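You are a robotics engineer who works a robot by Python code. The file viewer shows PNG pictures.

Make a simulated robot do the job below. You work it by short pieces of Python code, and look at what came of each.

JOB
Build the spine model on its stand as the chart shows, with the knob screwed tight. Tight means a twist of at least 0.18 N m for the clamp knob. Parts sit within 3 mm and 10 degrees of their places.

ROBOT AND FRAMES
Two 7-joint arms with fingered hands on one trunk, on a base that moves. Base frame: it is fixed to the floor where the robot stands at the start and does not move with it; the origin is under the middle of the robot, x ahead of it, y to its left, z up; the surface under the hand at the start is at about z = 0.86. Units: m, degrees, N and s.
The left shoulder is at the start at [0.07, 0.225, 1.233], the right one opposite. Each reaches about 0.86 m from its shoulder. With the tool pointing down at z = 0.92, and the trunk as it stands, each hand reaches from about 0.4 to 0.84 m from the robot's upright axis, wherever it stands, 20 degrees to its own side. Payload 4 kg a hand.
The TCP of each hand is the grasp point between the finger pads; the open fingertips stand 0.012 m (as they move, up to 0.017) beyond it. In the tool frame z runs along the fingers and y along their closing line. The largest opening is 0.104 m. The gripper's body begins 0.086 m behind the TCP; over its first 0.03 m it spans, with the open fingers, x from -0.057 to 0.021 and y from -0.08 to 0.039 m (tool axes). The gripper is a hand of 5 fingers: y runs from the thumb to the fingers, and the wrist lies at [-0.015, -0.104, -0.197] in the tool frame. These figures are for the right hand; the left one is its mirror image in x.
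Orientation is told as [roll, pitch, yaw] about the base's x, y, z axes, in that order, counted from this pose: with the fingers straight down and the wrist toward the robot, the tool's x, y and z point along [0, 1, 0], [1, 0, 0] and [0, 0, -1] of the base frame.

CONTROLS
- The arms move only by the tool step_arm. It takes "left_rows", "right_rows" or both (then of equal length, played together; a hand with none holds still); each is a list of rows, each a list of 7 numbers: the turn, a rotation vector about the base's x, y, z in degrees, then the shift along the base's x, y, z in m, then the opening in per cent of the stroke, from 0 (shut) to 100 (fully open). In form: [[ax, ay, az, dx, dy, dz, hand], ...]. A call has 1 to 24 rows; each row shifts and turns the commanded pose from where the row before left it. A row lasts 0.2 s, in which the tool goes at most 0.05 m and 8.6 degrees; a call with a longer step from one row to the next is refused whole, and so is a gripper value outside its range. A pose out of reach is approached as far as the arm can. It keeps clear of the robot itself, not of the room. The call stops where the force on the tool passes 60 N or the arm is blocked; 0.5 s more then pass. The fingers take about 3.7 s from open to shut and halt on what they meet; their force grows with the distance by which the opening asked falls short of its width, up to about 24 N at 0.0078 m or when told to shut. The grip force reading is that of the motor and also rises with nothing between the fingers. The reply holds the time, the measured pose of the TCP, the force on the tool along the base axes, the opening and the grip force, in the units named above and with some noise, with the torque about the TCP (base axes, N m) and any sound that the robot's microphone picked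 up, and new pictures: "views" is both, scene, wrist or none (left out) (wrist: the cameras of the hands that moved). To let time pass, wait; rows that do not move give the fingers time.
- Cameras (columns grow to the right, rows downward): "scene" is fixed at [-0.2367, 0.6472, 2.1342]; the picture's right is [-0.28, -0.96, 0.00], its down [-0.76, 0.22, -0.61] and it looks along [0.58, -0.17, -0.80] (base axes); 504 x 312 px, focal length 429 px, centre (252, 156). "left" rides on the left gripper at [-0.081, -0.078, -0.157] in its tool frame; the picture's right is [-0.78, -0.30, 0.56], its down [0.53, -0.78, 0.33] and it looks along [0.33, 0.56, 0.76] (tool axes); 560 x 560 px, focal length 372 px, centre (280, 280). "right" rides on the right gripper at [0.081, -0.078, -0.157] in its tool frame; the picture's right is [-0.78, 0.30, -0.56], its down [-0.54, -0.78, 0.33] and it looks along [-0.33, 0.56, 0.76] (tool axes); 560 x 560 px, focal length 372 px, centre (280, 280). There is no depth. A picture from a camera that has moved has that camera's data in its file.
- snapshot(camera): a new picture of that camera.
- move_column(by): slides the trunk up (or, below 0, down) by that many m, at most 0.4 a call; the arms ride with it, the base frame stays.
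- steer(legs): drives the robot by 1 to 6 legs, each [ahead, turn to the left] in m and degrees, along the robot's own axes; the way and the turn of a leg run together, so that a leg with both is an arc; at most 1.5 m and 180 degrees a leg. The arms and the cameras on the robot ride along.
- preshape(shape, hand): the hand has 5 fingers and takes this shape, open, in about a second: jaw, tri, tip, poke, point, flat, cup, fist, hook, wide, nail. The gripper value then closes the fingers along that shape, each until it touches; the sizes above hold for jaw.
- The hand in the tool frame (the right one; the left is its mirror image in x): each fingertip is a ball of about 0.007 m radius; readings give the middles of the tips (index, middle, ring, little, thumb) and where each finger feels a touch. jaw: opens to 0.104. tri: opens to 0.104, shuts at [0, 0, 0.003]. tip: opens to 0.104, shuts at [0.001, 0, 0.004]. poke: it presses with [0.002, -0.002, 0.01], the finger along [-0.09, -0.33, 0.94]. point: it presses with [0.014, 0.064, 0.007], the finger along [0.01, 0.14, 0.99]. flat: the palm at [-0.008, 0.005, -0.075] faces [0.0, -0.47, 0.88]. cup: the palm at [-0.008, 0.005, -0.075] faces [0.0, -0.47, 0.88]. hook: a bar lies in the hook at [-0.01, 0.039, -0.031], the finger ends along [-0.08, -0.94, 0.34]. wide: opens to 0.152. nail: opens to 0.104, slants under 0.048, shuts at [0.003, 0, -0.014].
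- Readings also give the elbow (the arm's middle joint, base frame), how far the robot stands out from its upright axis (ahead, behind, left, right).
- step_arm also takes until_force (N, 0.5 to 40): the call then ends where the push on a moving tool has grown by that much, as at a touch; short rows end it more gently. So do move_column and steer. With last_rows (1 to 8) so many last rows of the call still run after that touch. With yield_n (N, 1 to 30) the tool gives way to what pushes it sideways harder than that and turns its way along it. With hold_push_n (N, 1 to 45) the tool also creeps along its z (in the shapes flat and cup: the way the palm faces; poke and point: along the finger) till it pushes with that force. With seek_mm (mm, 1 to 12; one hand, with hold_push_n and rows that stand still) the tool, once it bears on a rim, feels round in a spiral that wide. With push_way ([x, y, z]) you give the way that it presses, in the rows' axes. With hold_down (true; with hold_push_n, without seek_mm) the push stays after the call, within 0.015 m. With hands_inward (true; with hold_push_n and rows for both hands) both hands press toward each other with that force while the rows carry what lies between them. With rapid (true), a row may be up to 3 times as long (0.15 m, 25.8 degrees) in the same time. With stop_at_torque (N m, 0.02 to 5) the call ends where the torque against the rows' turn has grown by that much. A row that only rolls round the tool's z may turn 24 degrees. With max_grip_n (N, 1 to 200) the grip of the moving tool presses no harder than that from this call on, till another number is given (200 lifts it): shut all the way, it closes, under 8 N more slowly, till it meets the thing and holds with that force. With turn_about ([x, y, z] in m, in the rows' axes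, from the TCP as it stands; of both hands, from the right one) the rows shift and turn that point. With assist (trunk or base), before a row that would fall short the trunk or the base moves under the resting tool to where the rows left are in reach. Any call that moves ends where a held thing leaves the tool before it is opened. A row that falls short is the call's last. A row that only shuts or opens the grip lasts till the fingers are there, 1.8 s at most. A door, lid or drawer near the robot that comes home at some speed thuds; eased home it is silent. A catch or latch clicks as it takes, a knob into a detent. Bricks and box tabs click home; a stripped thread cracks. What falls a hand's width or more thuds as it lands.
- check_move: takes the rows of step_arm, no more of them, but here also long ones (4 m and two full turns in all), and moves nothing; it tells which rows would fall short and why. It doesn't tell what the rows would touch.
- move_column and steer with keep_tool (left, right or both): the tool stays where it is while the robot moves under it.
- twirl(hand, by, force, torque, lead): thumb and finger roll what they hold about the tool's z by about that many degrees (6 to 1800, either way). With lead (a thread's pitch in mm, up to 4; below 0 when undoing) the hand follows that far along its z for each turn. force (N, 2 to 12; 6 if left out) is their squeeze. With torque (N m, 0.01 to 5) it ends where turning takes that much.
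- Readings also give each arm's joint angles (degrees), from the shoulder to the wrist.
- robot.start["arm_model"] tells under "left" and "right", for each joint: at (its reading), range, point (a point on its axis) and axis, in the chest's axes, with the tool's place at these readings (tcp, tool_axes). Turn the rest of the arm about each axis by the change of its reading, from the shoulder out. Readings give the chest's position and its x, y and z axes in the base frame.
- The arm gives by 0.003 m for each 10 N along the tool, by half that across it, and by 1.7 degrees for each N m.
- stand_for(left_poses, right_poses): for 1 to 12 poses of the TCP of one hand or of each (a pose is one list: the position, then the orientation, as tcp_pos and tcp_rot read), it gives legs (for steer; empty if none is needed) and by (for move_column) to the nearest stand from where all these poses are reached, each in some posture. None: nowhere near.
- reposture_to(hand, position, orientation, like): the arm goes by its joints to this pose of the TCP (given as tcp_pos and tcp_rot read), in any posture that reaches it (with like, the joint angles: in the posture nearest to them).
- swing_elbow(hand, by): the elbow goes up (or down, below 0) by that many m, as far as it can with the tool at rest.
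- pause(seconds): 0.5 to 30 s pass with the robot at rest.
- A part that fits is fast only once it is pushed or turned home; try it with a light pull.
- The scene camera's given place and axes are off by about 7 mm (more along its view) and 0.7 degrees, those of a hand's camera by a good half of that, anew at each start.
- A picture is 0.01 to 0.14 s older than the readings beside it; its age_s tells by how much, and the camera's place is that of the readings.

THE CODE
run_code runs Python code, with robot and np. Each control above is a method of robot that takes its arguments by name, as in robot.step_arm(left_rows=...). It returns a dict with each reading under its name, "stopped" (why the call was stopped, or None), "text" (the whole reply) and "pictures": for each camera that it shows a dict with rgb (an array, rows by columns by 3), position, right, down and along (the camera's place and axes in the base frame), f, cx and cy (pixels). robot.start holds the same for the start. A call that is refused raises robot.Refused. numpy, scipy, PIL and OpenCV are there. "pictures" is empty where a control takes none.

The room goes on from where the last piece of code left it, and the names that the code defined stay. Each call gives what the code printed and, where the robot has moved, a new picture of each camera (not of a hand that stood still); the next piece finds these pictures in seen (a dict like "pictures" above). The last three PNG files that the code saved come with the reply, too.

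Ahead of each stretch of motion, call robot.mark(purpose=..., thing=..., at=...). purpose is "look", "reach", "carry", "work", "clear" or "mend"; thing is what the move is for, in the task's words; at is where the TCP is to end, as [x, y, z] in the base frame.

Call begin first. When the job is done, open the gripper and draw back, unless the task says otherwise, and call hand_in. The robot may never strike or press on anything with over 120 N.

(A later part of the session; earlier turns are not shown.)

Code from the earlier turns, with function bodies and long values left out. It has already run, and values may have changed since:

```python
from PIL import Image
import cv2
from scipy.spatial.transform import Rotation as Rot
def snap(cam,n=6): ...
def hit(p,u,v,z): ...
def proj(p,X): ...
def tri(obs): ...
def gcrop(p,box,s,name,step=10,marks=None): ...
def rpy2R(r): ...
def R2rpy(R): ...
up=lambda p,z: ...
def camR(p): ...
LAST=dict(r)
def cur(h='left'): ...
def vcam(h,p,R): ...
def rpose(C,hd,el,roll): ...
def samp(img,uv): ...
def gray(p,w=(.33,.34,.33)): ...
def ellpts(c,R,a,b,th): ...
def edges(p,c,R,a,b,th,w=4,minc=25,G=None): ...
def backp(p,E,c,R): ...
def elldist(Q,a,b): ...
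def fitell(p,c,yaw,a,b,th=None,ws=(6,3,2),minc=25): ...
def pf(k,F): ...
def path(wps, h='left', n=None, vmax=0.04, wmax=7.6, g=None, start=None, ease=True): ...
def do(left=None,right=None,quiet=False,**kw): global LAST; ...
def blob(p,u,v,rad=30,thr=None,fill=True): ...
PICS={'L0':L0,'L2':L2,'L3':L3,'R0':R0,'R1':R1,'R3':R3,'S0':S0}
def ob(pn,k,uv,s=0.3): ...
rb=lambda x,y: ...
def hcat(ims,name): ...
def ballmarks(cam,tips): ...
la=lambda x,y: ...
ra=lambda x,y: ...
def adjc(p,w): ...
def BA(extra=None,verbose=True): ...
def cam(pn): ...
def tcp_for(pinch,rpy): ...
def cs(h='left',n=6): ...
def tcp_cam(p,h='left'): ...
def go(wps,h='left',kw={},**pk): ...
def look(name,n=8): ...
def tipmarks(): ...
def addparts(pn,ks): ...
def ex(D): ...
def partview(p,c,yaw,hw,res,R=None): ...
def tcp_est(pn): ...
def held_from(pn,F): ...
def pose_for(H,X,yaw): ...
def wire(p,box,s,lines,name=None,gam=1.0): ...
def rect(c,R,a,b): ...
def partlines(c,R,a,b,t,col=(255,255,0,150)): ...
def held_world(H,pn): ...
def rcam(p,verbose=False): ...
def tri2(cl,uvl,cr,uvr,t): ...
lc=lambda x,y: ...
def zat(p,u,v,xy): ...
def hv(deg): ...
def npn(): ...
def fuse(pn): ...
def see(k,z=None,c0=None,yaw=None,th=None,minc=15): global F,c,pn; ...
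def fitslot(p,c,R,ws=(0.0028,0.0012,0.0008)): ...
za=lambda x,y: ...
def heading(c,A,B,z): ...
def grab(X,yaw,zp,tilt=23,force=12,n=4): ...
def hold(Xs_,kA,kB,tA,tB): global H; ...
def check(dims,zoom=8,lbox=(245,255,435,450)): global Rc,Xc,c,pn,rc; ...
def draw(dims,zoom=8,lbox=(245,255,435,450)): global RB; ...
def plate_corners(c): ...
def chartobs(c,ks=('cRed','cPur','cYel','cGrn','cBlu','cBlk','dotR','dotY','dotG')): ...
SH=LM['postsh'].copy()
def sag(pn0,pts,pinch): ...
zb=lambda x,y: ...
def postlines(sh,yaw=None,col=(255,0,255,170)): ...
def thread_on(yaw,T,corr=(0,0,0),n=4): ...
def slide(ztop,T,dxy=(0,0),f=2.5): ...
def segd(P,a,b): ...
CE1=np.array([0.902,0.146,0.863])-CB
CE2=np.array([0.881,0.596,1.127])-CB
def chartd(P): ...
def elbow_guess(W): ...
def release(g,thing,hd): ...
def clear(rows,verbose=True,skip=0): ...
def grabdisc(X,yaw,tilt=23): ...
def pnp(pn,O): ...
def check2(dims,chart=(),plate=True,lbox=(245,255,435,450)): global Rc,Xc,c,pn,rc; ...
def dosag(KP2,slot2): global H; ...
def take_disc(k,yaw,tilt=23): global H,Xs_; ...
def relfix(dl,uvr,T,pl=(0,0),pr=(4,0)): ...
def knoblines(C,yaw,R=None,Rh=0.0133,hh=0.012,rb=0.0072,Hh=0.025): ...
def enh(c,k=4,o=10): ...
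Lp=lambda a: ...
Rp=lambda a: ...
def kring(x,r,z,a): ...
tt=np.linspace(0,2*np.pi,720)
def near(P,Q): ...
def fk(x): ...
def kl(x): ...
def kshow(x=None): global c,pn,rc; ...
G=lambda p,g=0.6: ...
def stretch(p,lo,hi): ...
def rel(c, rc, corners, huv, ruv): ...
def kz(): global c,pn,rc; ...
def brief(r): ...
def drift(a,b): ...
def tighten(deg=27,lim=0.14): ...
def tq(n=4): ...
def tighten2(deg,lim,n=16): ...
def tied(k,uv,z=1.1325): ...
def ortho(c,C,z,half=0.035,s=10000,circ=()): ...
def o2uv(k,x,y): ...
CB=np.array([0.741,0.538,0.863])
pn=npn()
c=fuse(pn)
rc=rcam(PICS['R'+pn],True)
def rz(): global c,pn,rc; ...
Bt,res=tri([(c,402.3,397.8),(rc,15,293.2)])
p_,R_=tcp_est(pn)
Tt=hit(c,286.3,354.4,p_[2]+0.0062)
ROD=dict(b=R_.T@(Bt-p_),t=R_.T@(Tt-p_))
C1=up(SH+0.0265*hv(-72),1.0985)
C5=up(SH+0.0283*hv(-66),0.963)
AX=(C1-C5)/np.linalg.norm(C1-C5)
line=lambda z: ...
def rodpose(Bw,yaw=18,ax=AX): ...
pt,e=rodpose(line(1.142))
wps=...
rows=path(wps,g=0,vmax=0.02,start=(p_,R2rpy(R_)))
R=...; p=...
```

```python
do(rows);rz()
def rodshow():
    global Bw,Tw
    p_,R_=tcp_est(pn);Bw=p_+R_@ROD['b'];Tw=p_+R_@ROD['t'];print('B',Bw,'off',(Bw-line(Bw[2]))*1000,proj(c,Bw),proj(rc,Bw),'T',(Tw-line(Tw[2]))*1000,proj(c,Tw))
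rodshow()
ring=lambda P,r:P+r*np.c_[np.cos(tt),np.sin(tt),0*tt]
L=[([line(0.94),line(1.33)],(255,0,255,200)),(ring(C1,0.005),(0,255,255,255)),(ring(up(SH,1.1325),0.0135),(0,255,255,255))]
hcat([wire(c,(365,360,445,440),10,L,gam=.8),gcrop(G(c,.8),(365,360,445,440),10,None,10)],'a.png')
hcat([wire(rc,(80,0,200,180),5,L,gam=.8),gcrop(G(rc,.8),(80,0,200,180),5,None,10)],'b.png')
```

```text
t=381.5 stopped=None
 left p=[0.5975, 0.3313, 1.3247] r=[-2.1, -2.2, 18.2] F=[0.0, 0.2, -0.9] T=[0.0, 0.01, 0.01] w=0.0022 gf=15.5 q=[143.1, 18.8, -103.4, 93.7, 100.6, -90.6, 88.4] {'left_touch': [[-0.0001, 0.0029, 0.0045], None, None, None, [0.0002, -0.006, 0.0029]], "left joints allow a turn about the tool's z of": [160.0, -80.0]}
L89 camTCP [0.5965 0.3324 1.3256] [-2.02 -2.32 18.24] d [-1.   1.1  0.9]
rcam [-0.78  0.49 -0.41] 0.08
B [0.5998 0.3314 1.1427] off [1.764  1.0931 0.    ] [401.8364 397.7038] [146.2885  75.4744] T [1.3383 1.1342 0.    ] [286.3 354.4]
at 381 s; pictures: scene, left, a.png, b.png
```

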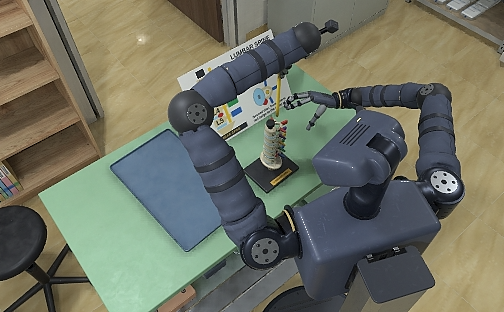

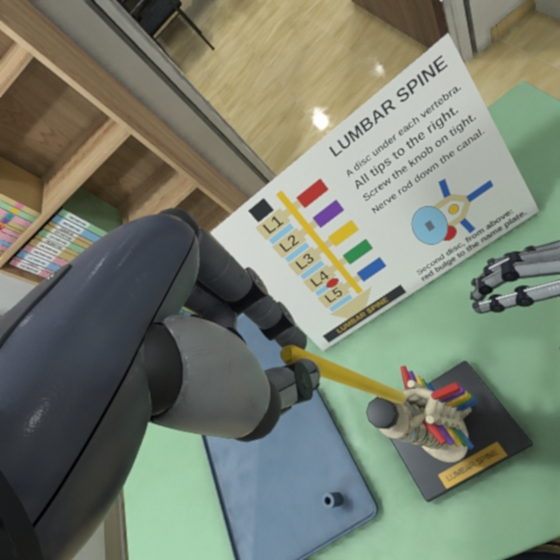

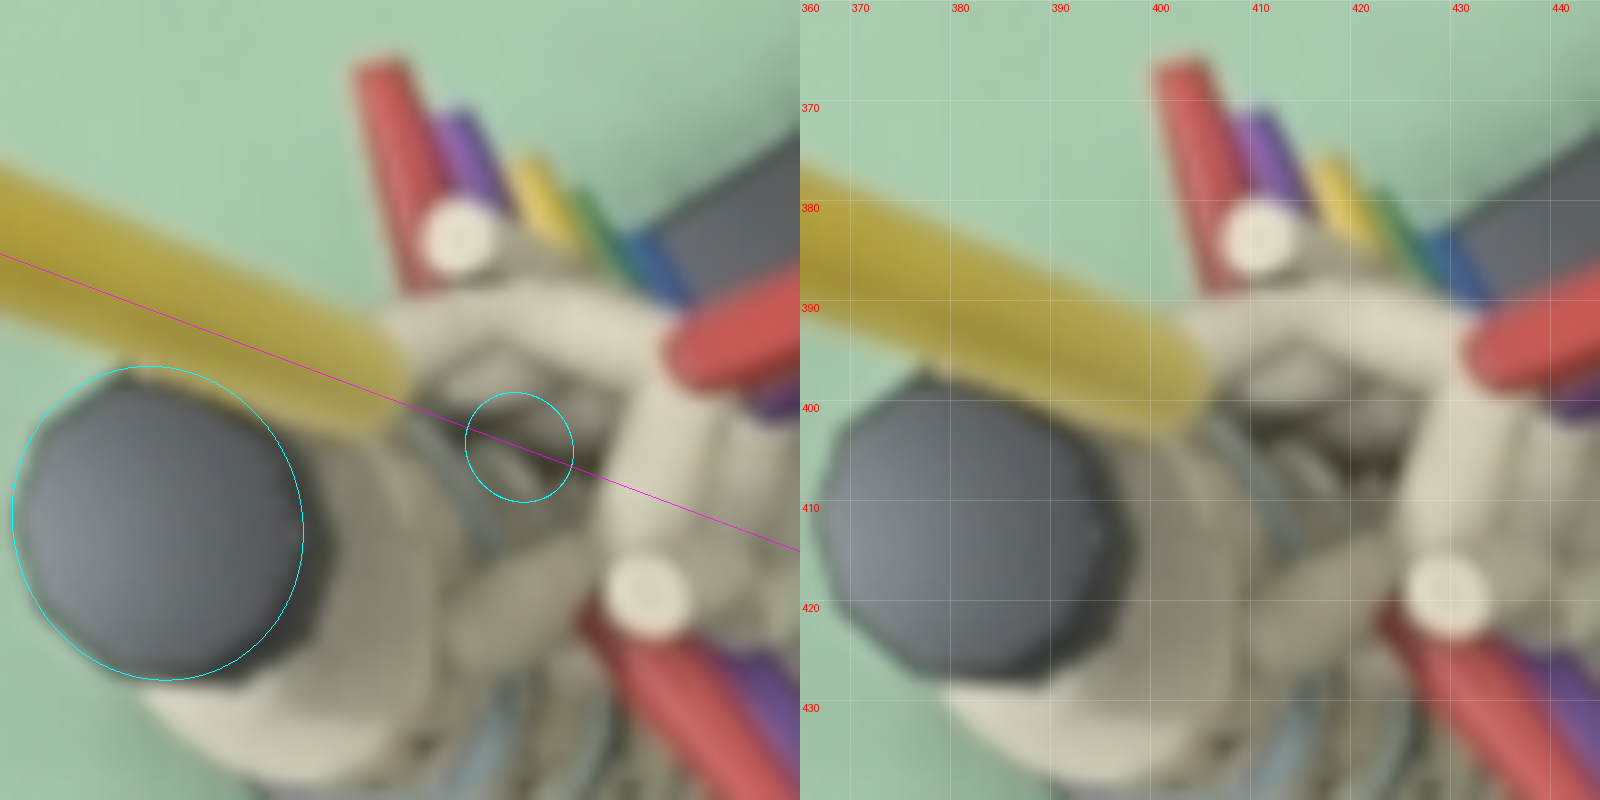

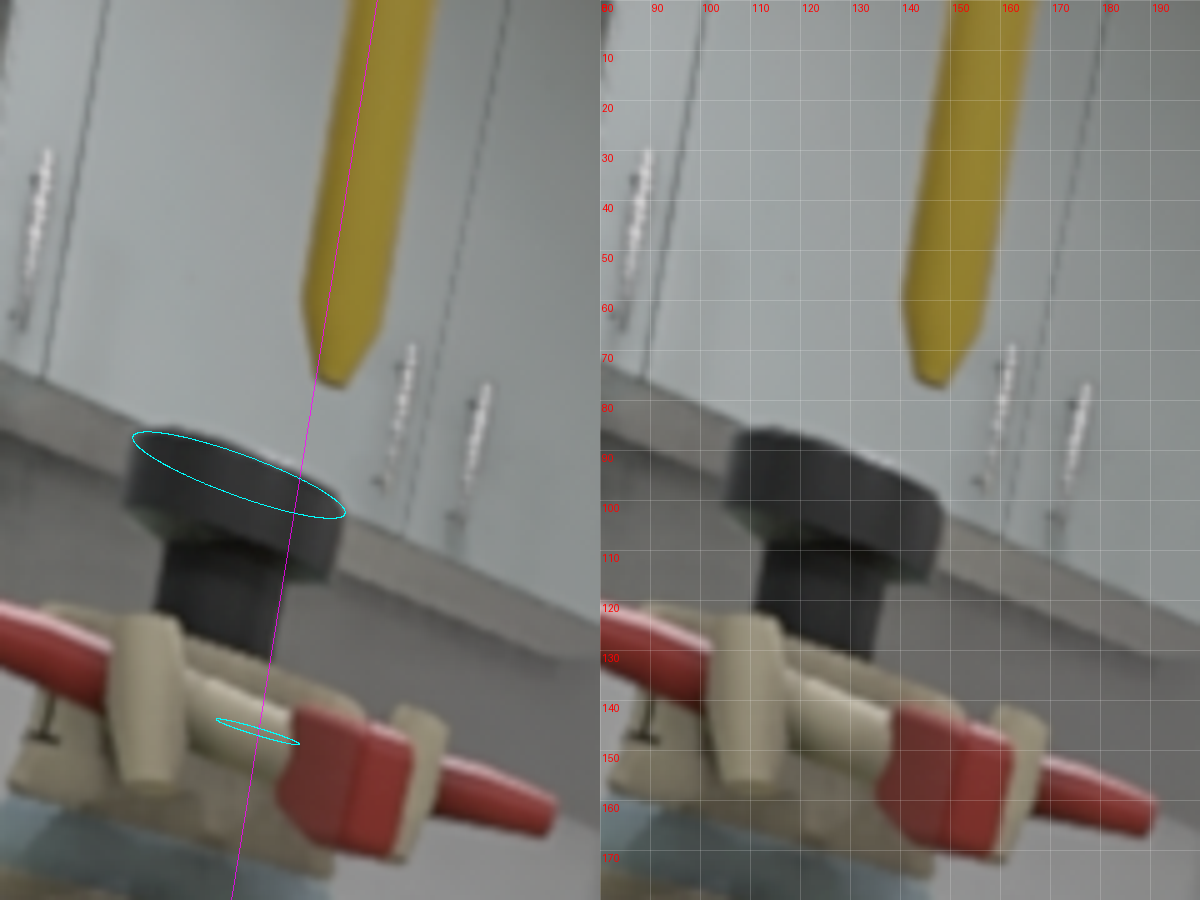

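```python
def feed(L,n,corr=(0,0)):
    d=-AX*L/n;rows=[[0,0,0,*d,0] for i in range(n)]
    for i in(0,1):rows[i][3]+=corr[0]/2;rows[i][4]+=corr[1]/2
    return rows
r=do(feed(0.105,11,(-0.0012,-0.0014)),until_force=2)
rz();rodshow()
hcat([wire(c,(270,330,430,440),5,L,gam=.8),gcrop(G(c,.8),(270,330,430,440),5,None,10)],'a.png')
hcat([wire(rc,(60,0,200,300),4,L,gam=.8),gcrop(G(rc,.8),(60,0,200,300),4,None,20)],'b.png')
```

```text
t=386.0 stopped=None
 left p=[0.5982, 0.3301, 1.2213] r=[-2.1, -2.2, 18.2] F=[0.5, 0.5, -0.2] T=[0.0, -0.02, 0.01] w=0.0023 gf=16.3 q=[136.4, 20.0, -108.2, 107.1, 92.2, -83.3, 101.5] {'left_touch': [[-0.0012, 0.0046, 0.0044], None, None, None, [0.0005, -0.0057, 0.0029]], "left joints allow a turn about the tool's z of": [200.0, -110.0]}
L90 camTCP [0.5961 0.3307 1.2208] [-2.11 -2.31 18.14] d [-2.1  0.6 -0.5]
rcam [-0.29  0.61 -0.26] 0.06
B [0.6001 0.3297 1.0387] off [-0.4984 -0.1173  0.    ] [401.8364 397.7038] [115.8734 238.4146] T [-0.9922  0.2407  0.    ] [286.3 354.4]
at 386 s; pictures: scene, left, a.png, b.png
```

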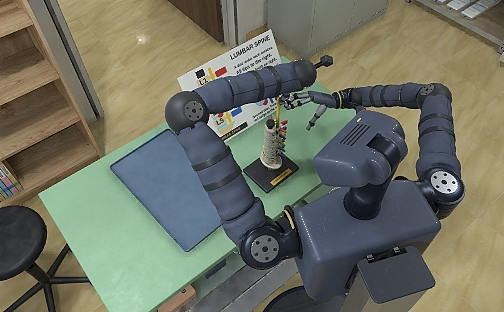

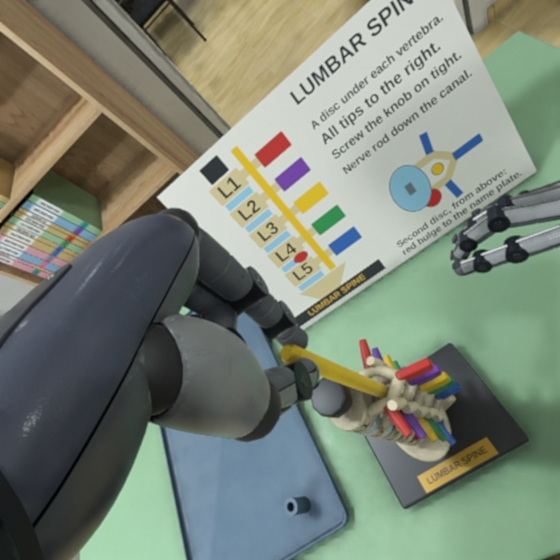

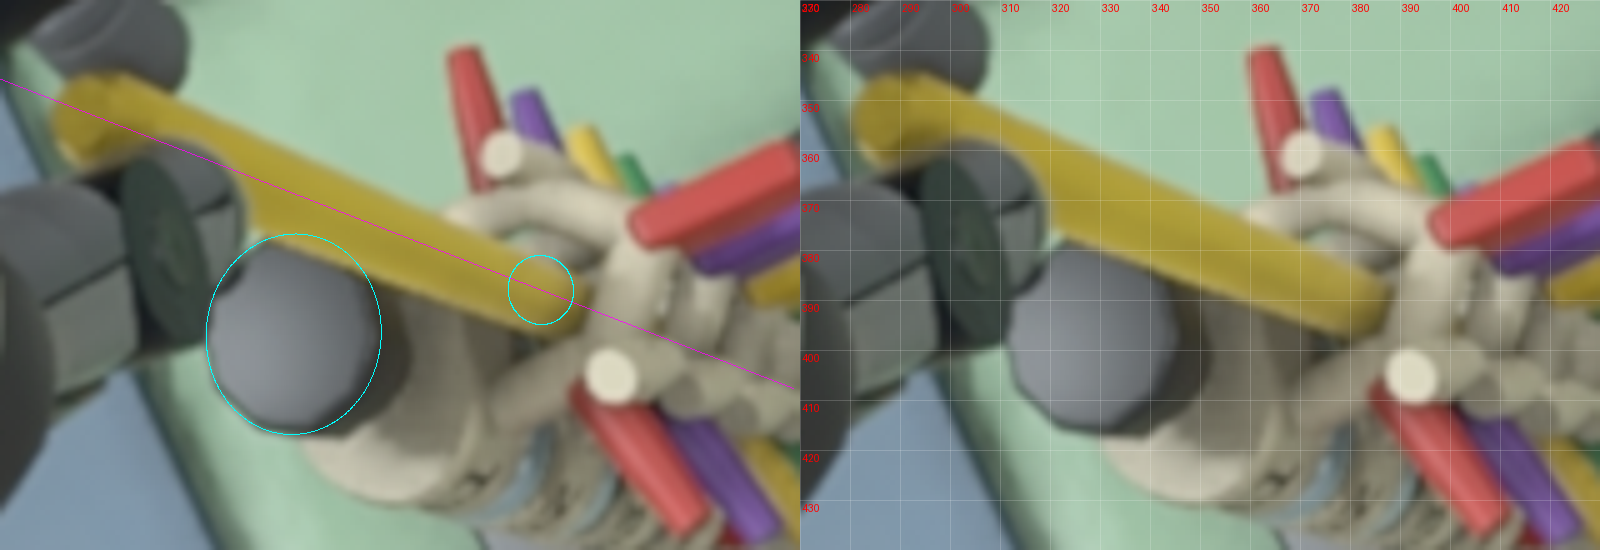

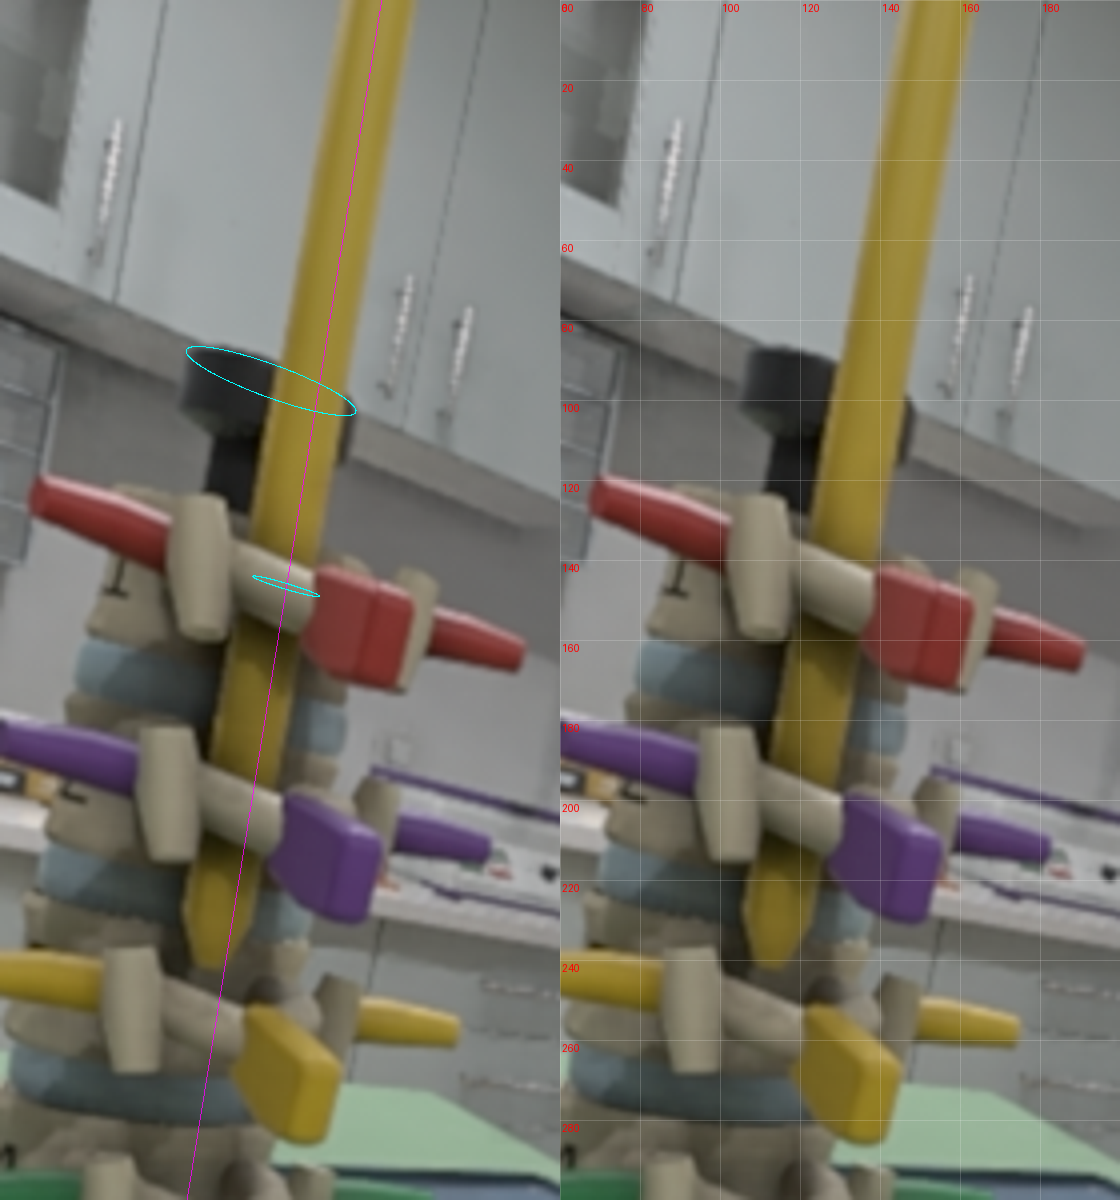

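```python
rows=feed(0.090,10,(0.0002,0))+feed(0.014,10)
for i in(0,1):rows[i][1]=-0.35;rows[i][0]=0.08
r=do(rows,until_force=2)
rz();rodshow()
hcat([wire(c,(230,300,390,440),5,L,gam=.8),gcrop(G(c,.8),(230,300,390,440),5,None,10)],'a.png')
hcat([wire(rc,(20,50,200,410),4,L,gam=.7),gcrop(G(rc,.7),(20,50,200,410),4,None,20)],'b.png')
```

```text
t=392.1 stopped=stopped in row 18 (left hand): the force on the tool changed by as much as was asked; the commanded pose now lies on the row's line, as far along as the tool got
 left p=[0.601, 0.3313, 1.1217] r=[-1.9, -2.9, 18.1] F=[-0.7, -1.0, 1.7] T=[0.0, 0.02, -0.04] w=0.002 gf=15.2 q=[129.0, 17.6, -115.3, 114.4, 80.8, -77.4, 114.2] {'left_touch': [[-0.001, 0.0037, 0.0037], None, None, None, [-0.0006, -0.0056, 0.0033]], "left joints allow a turn about the tool's z of": [250.0, -110.0], 'stopped in row 18 (left hand)': "the force on the tool changed by as much as was asked; the commanded pose now lies on the row's line, as far along as the tool got"}
L91 camTCP [0.6004 0.3308 1.1216] [-2.01 -2.98 18.15] d [-0.6 -0.5 -0.1]
rcam [-0.81  0.72 -0.22] 0.08
B [0.6055 0.3314 0.9393] off [2.4567 2.068  0.    ] [401.8364 397.7038] [ 98.2311 376.0829] T [-0.0112  1.4109  0.    ] [286.3 354.4]
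at 392 s; pictures: scene, left, a.png, b.png
```

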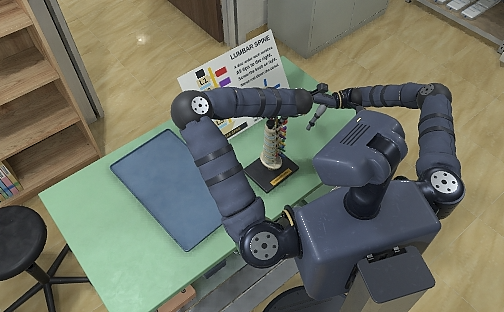

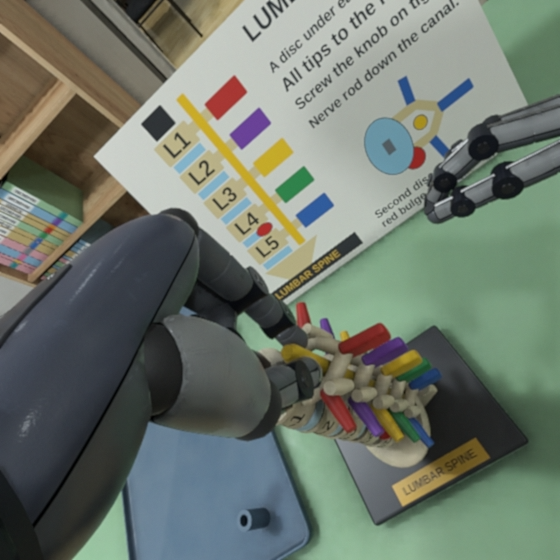

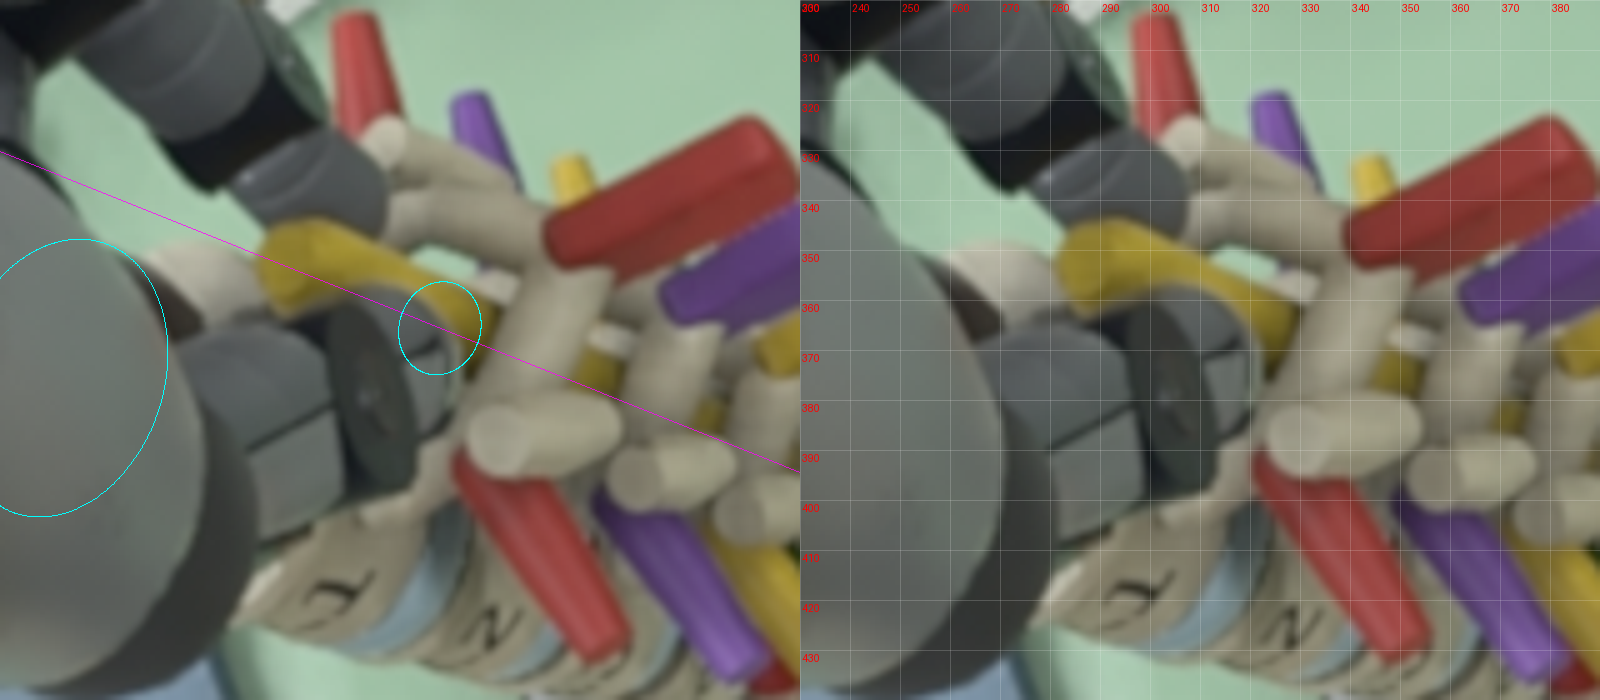

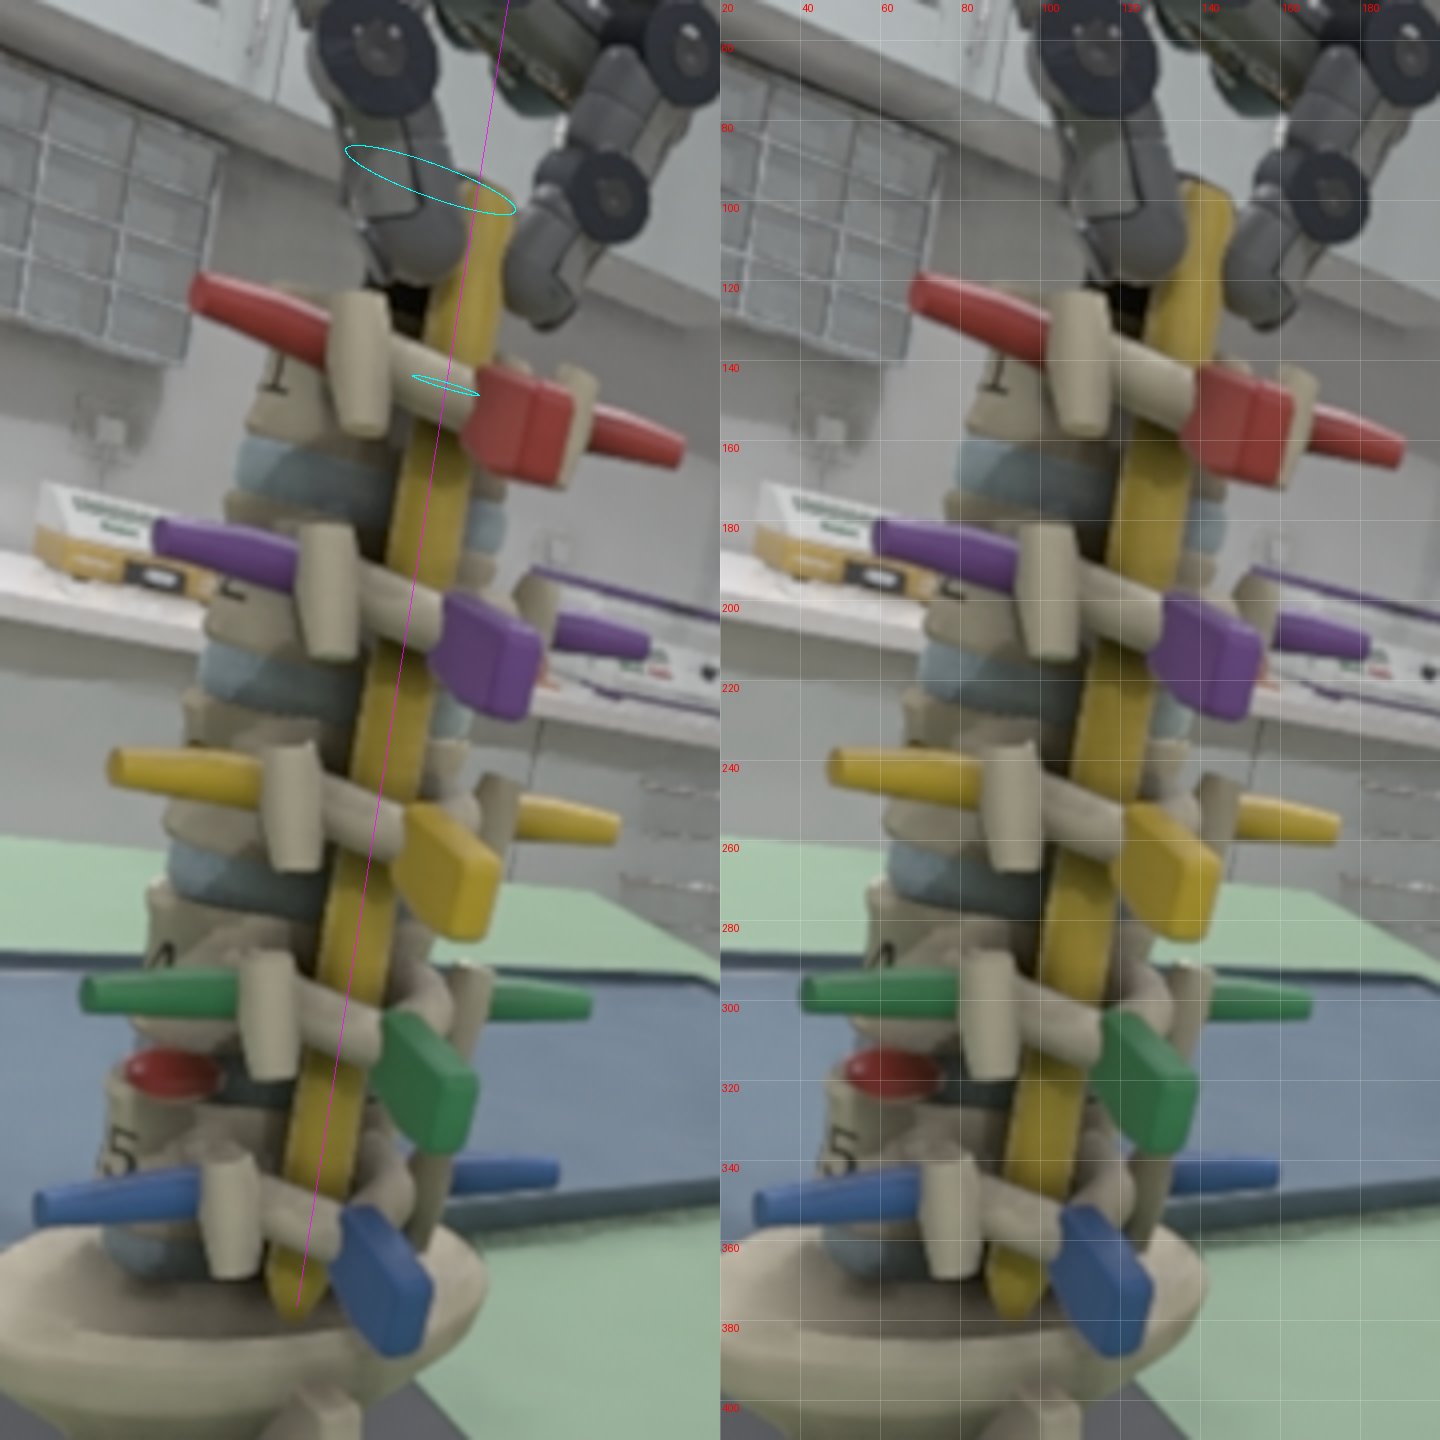

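```python
p0,_=cur();e0=LAST['left_tcp_rot']
robot.mark(purpose='clear',thing='nerve rod',at=[0.55,0.43,1.25])
rows=[[0,0,0,0,0,0,18]]+path([(p0+[0,0,0.04],e0),((0.585,0.36,1.215),[0,-1,12]),((0.55,0.43,1.25),[0,0,-5])],g=np.r_[18,18,18,np.linspace(22,60,9)],n=12)
clear(rows)
do(rows);robot.pause(seconds=1.0)
rz();drift('RL75','R'+pn)
hcat([wire(rc,(20,50,200,410),4,L,gam=.7),gcrop(G(rc,.7),(20,50,200,410),4,None,20)],'b.png')
u,v=proj(c,up(SH,1.05)).astype(int);b=(u-80,v-90,u+100,v+70);print(b)
hcat([wire(c,b,5,L,gam=.8),gcrop(G(c,.8),b,5,None,20)],'a.png')
```

```text
13 {'rod': (0.176, 0, 26), 'post': (0.026, 0, 9), 'chart': (0.267, 0, 0), 'right': (0.101, 0, 0)} ok
t=396.0 stopped=None
 left p=[0.5482, 0.4292, 1.2489] r=[-0.1, 0.0, -5.2] F=[0.2, -1.2, 0.3] T=[-0.01, 0.01, -0.02] w=0.0598 gf=0.0 q=[140.5, 46.0, -104.2, 120.4, 96.8, -79.0, 69.0] {"left joints allow a turn about the tool's z of": [200.0, -140.0]}
L92 camTCP [0.55   0.4285 1.2495] [ 0.06 -0.07 -5.14] d [ 1.8 -0.7  0.6]
rcam [-0.25  0.41 -0.34] 0.16
[[-10.65999984741211, -1.8700000047683716], [-7.010000228881836, -0.6399999856948853], [-4.03000020980835, 0.41999998688697815], [-2.2899999618530273, 0.7699999809265137], [-1.850000023841858, 1.0499999523162842], [0.44999998807907104, 0.15000000596046448], [-0.03999999910593033, -0.03999999910593033]]
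(np.int64(372), np.int64(218), np.int64(552), np.int64(378))
at 397 s; pictures: scene, left, b.png, a.png
```

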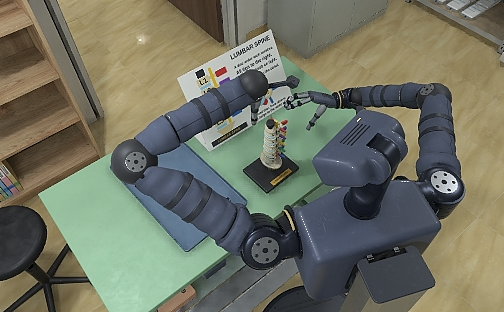

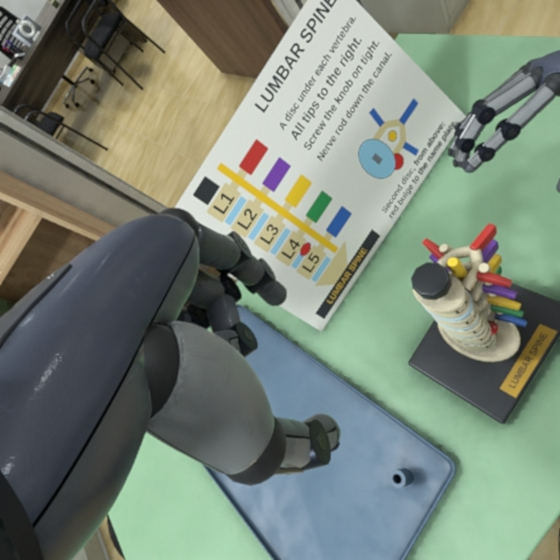

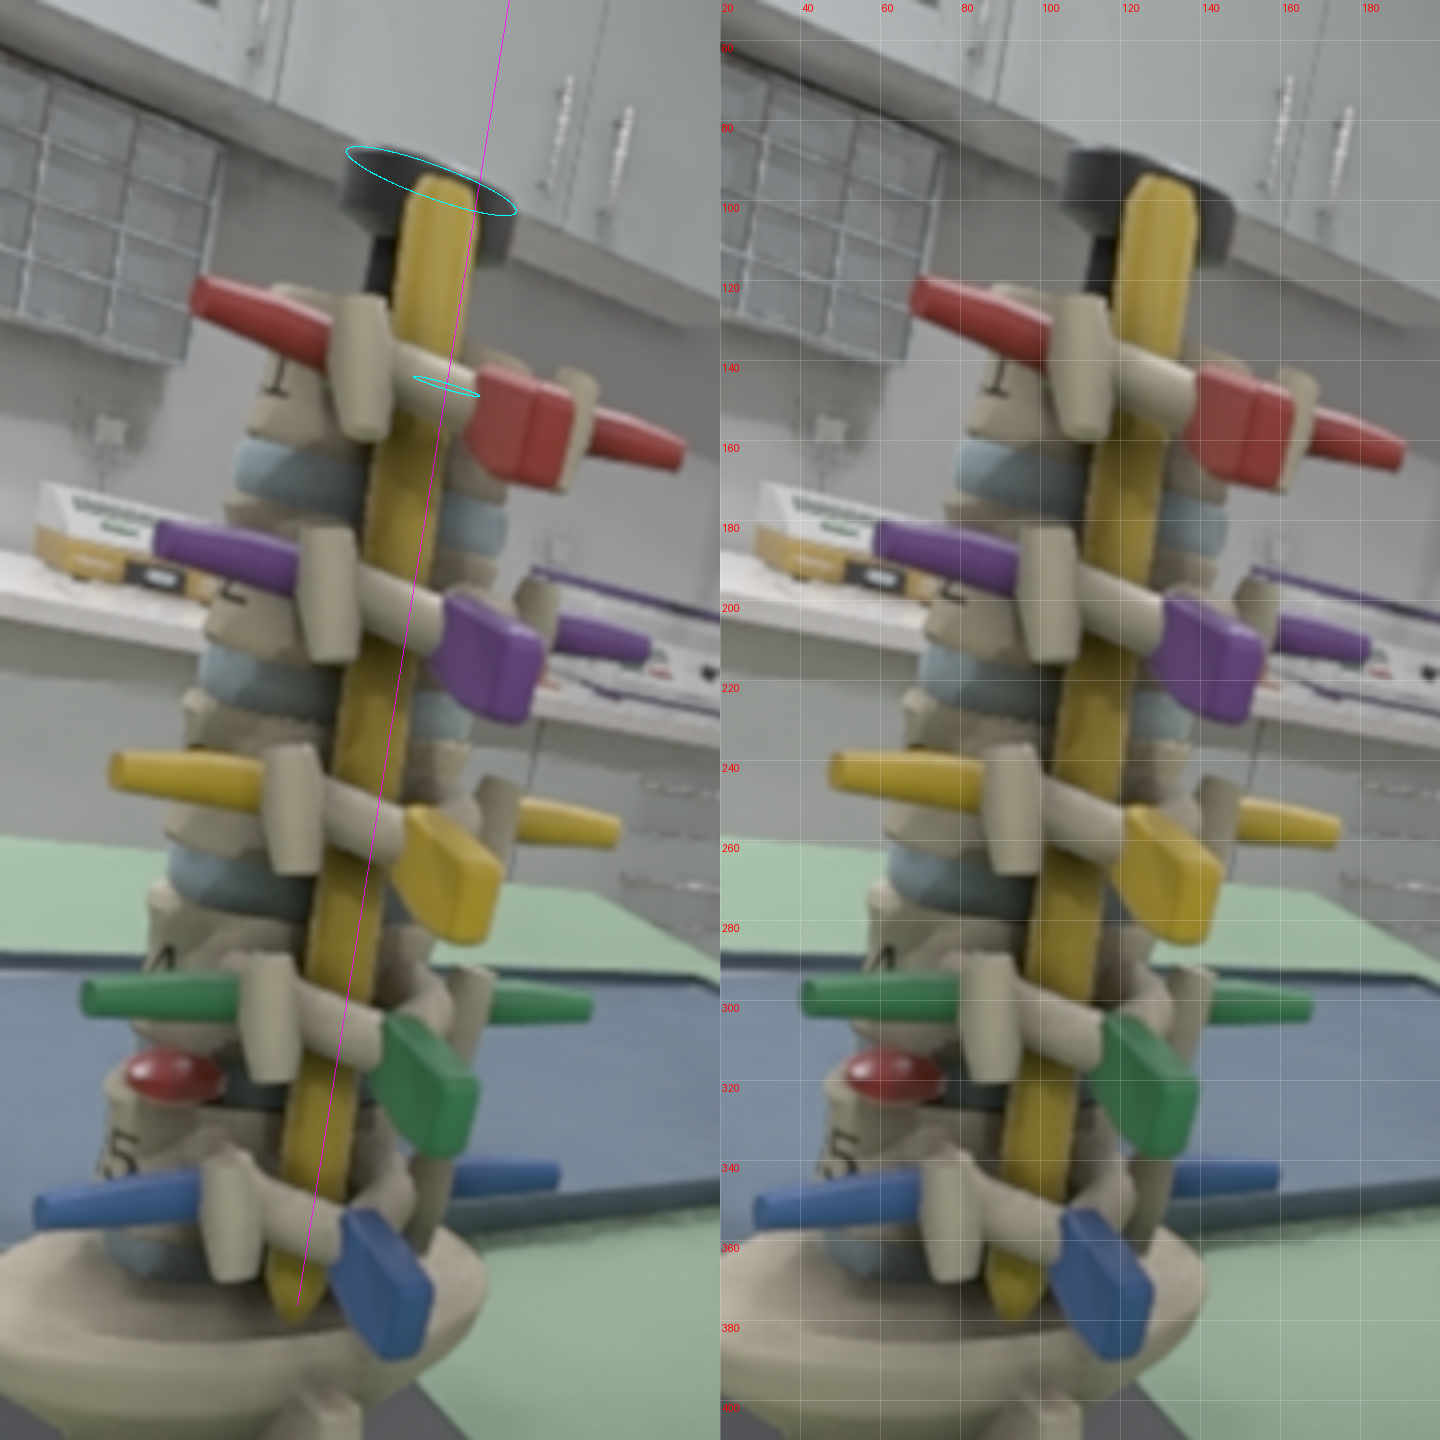

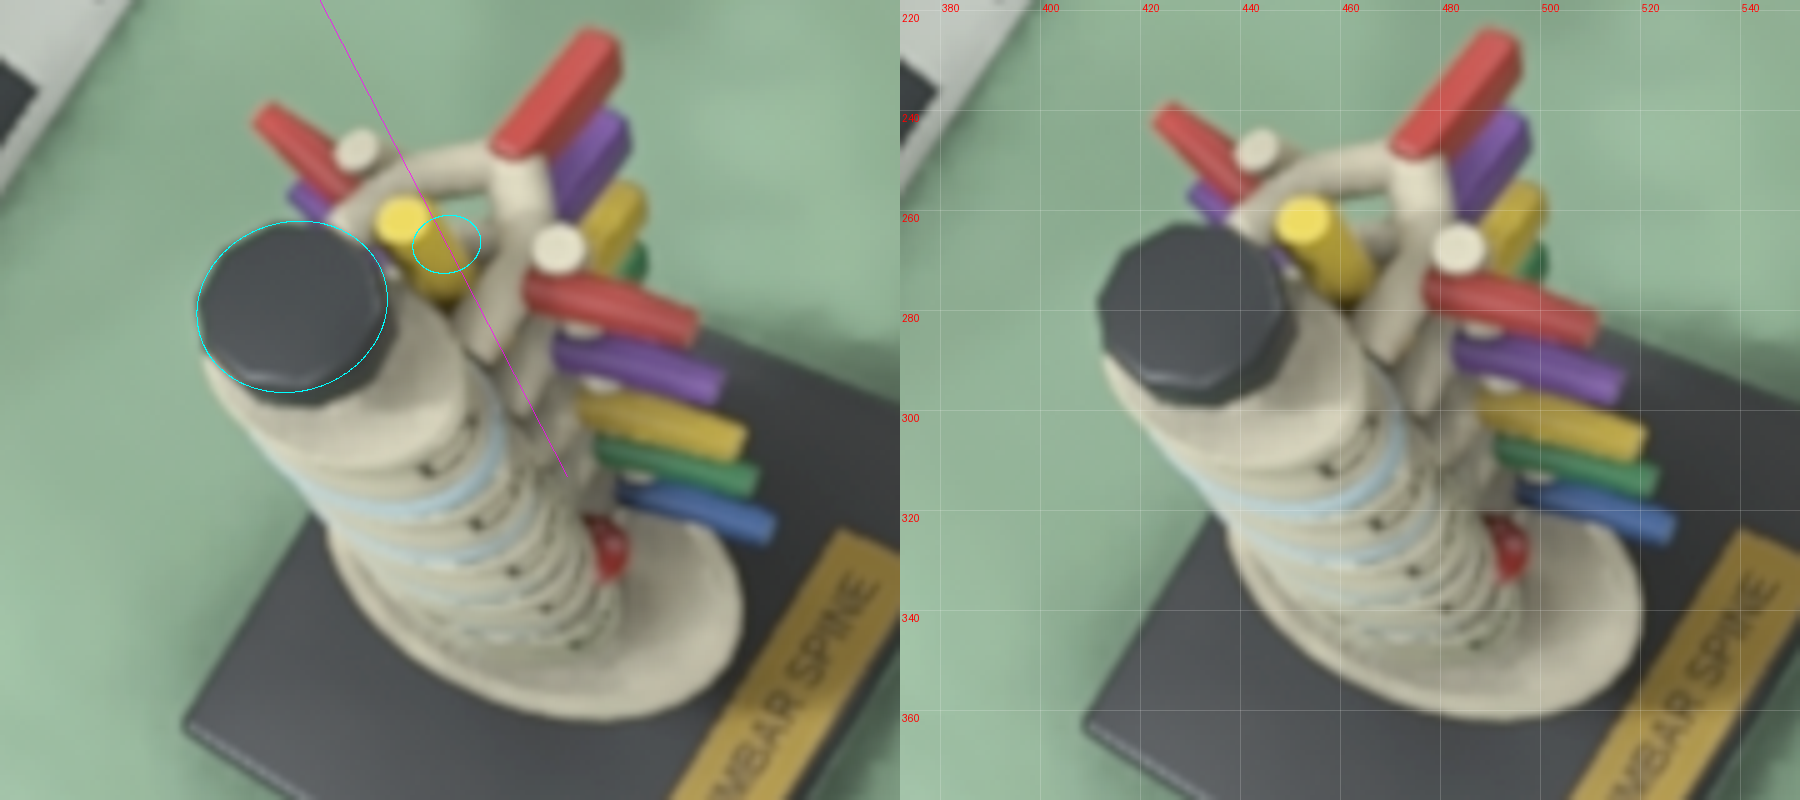

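```python
ex=CE1/np.linalg.norm(CE1);ey=CE2/np.linalg.norm(CE2)
def chartview(k,x0,x1,y0,y1,res):
    U,V=np.meshgrid(np.arange(x0,x1,res),np.arange(y1,y0,-res));uv=(proj(cam(k),CB+U[...,None]*ex+V[...,None]*ey)-.5).astype(np.float32)
    return Image.fromarray(cv2.remap(PICS[k]['rgb'],uv[...,0],uv[...,1],cv2.INTER_CUBIC))
chartview('L91',0,0.42,0,0.30,0.00025).save('a.png')
q=tied(pn,(372+293/5,218+307/5),1.133)
Tt,res=tri([(q,372+403/5,218+220/5),(rc,20+445/4,50+180/4)]);print('top',Tt,res,(Tt-SH)@hv(-65),(Tt-SH)@hv(25))
NOM=up(SH+0.028*hv(-65),0.9388);print(NOM,proj(rc,NOM))
hcat([wire(rc,(75,355,115,395),18,[(ring(NOM,0.002),(0,255,255,255)),(ring(NOM+[0,0,0.008],0.005),(0,255,255,255))],gam=.55),gcrop(G(rc,.55),(75,355,115,395),18,None,5),gcrop(G(PICS['RL89'],.8),(135,50,165,90),18,None,5)],'b.png')
```

```text
L92 [0.6965 0.2588 0.    ]
top [0.5935 0.3356 1.1296] [array([0.2 , 0.26]), array([ 0.39, -0.03])] 0.019003794026884492 -0.006036503873550982
[0.6028 0.33   0.9388] [ 93.8148 377.6423]
at 397 s; pictures: a.png, b.png
```

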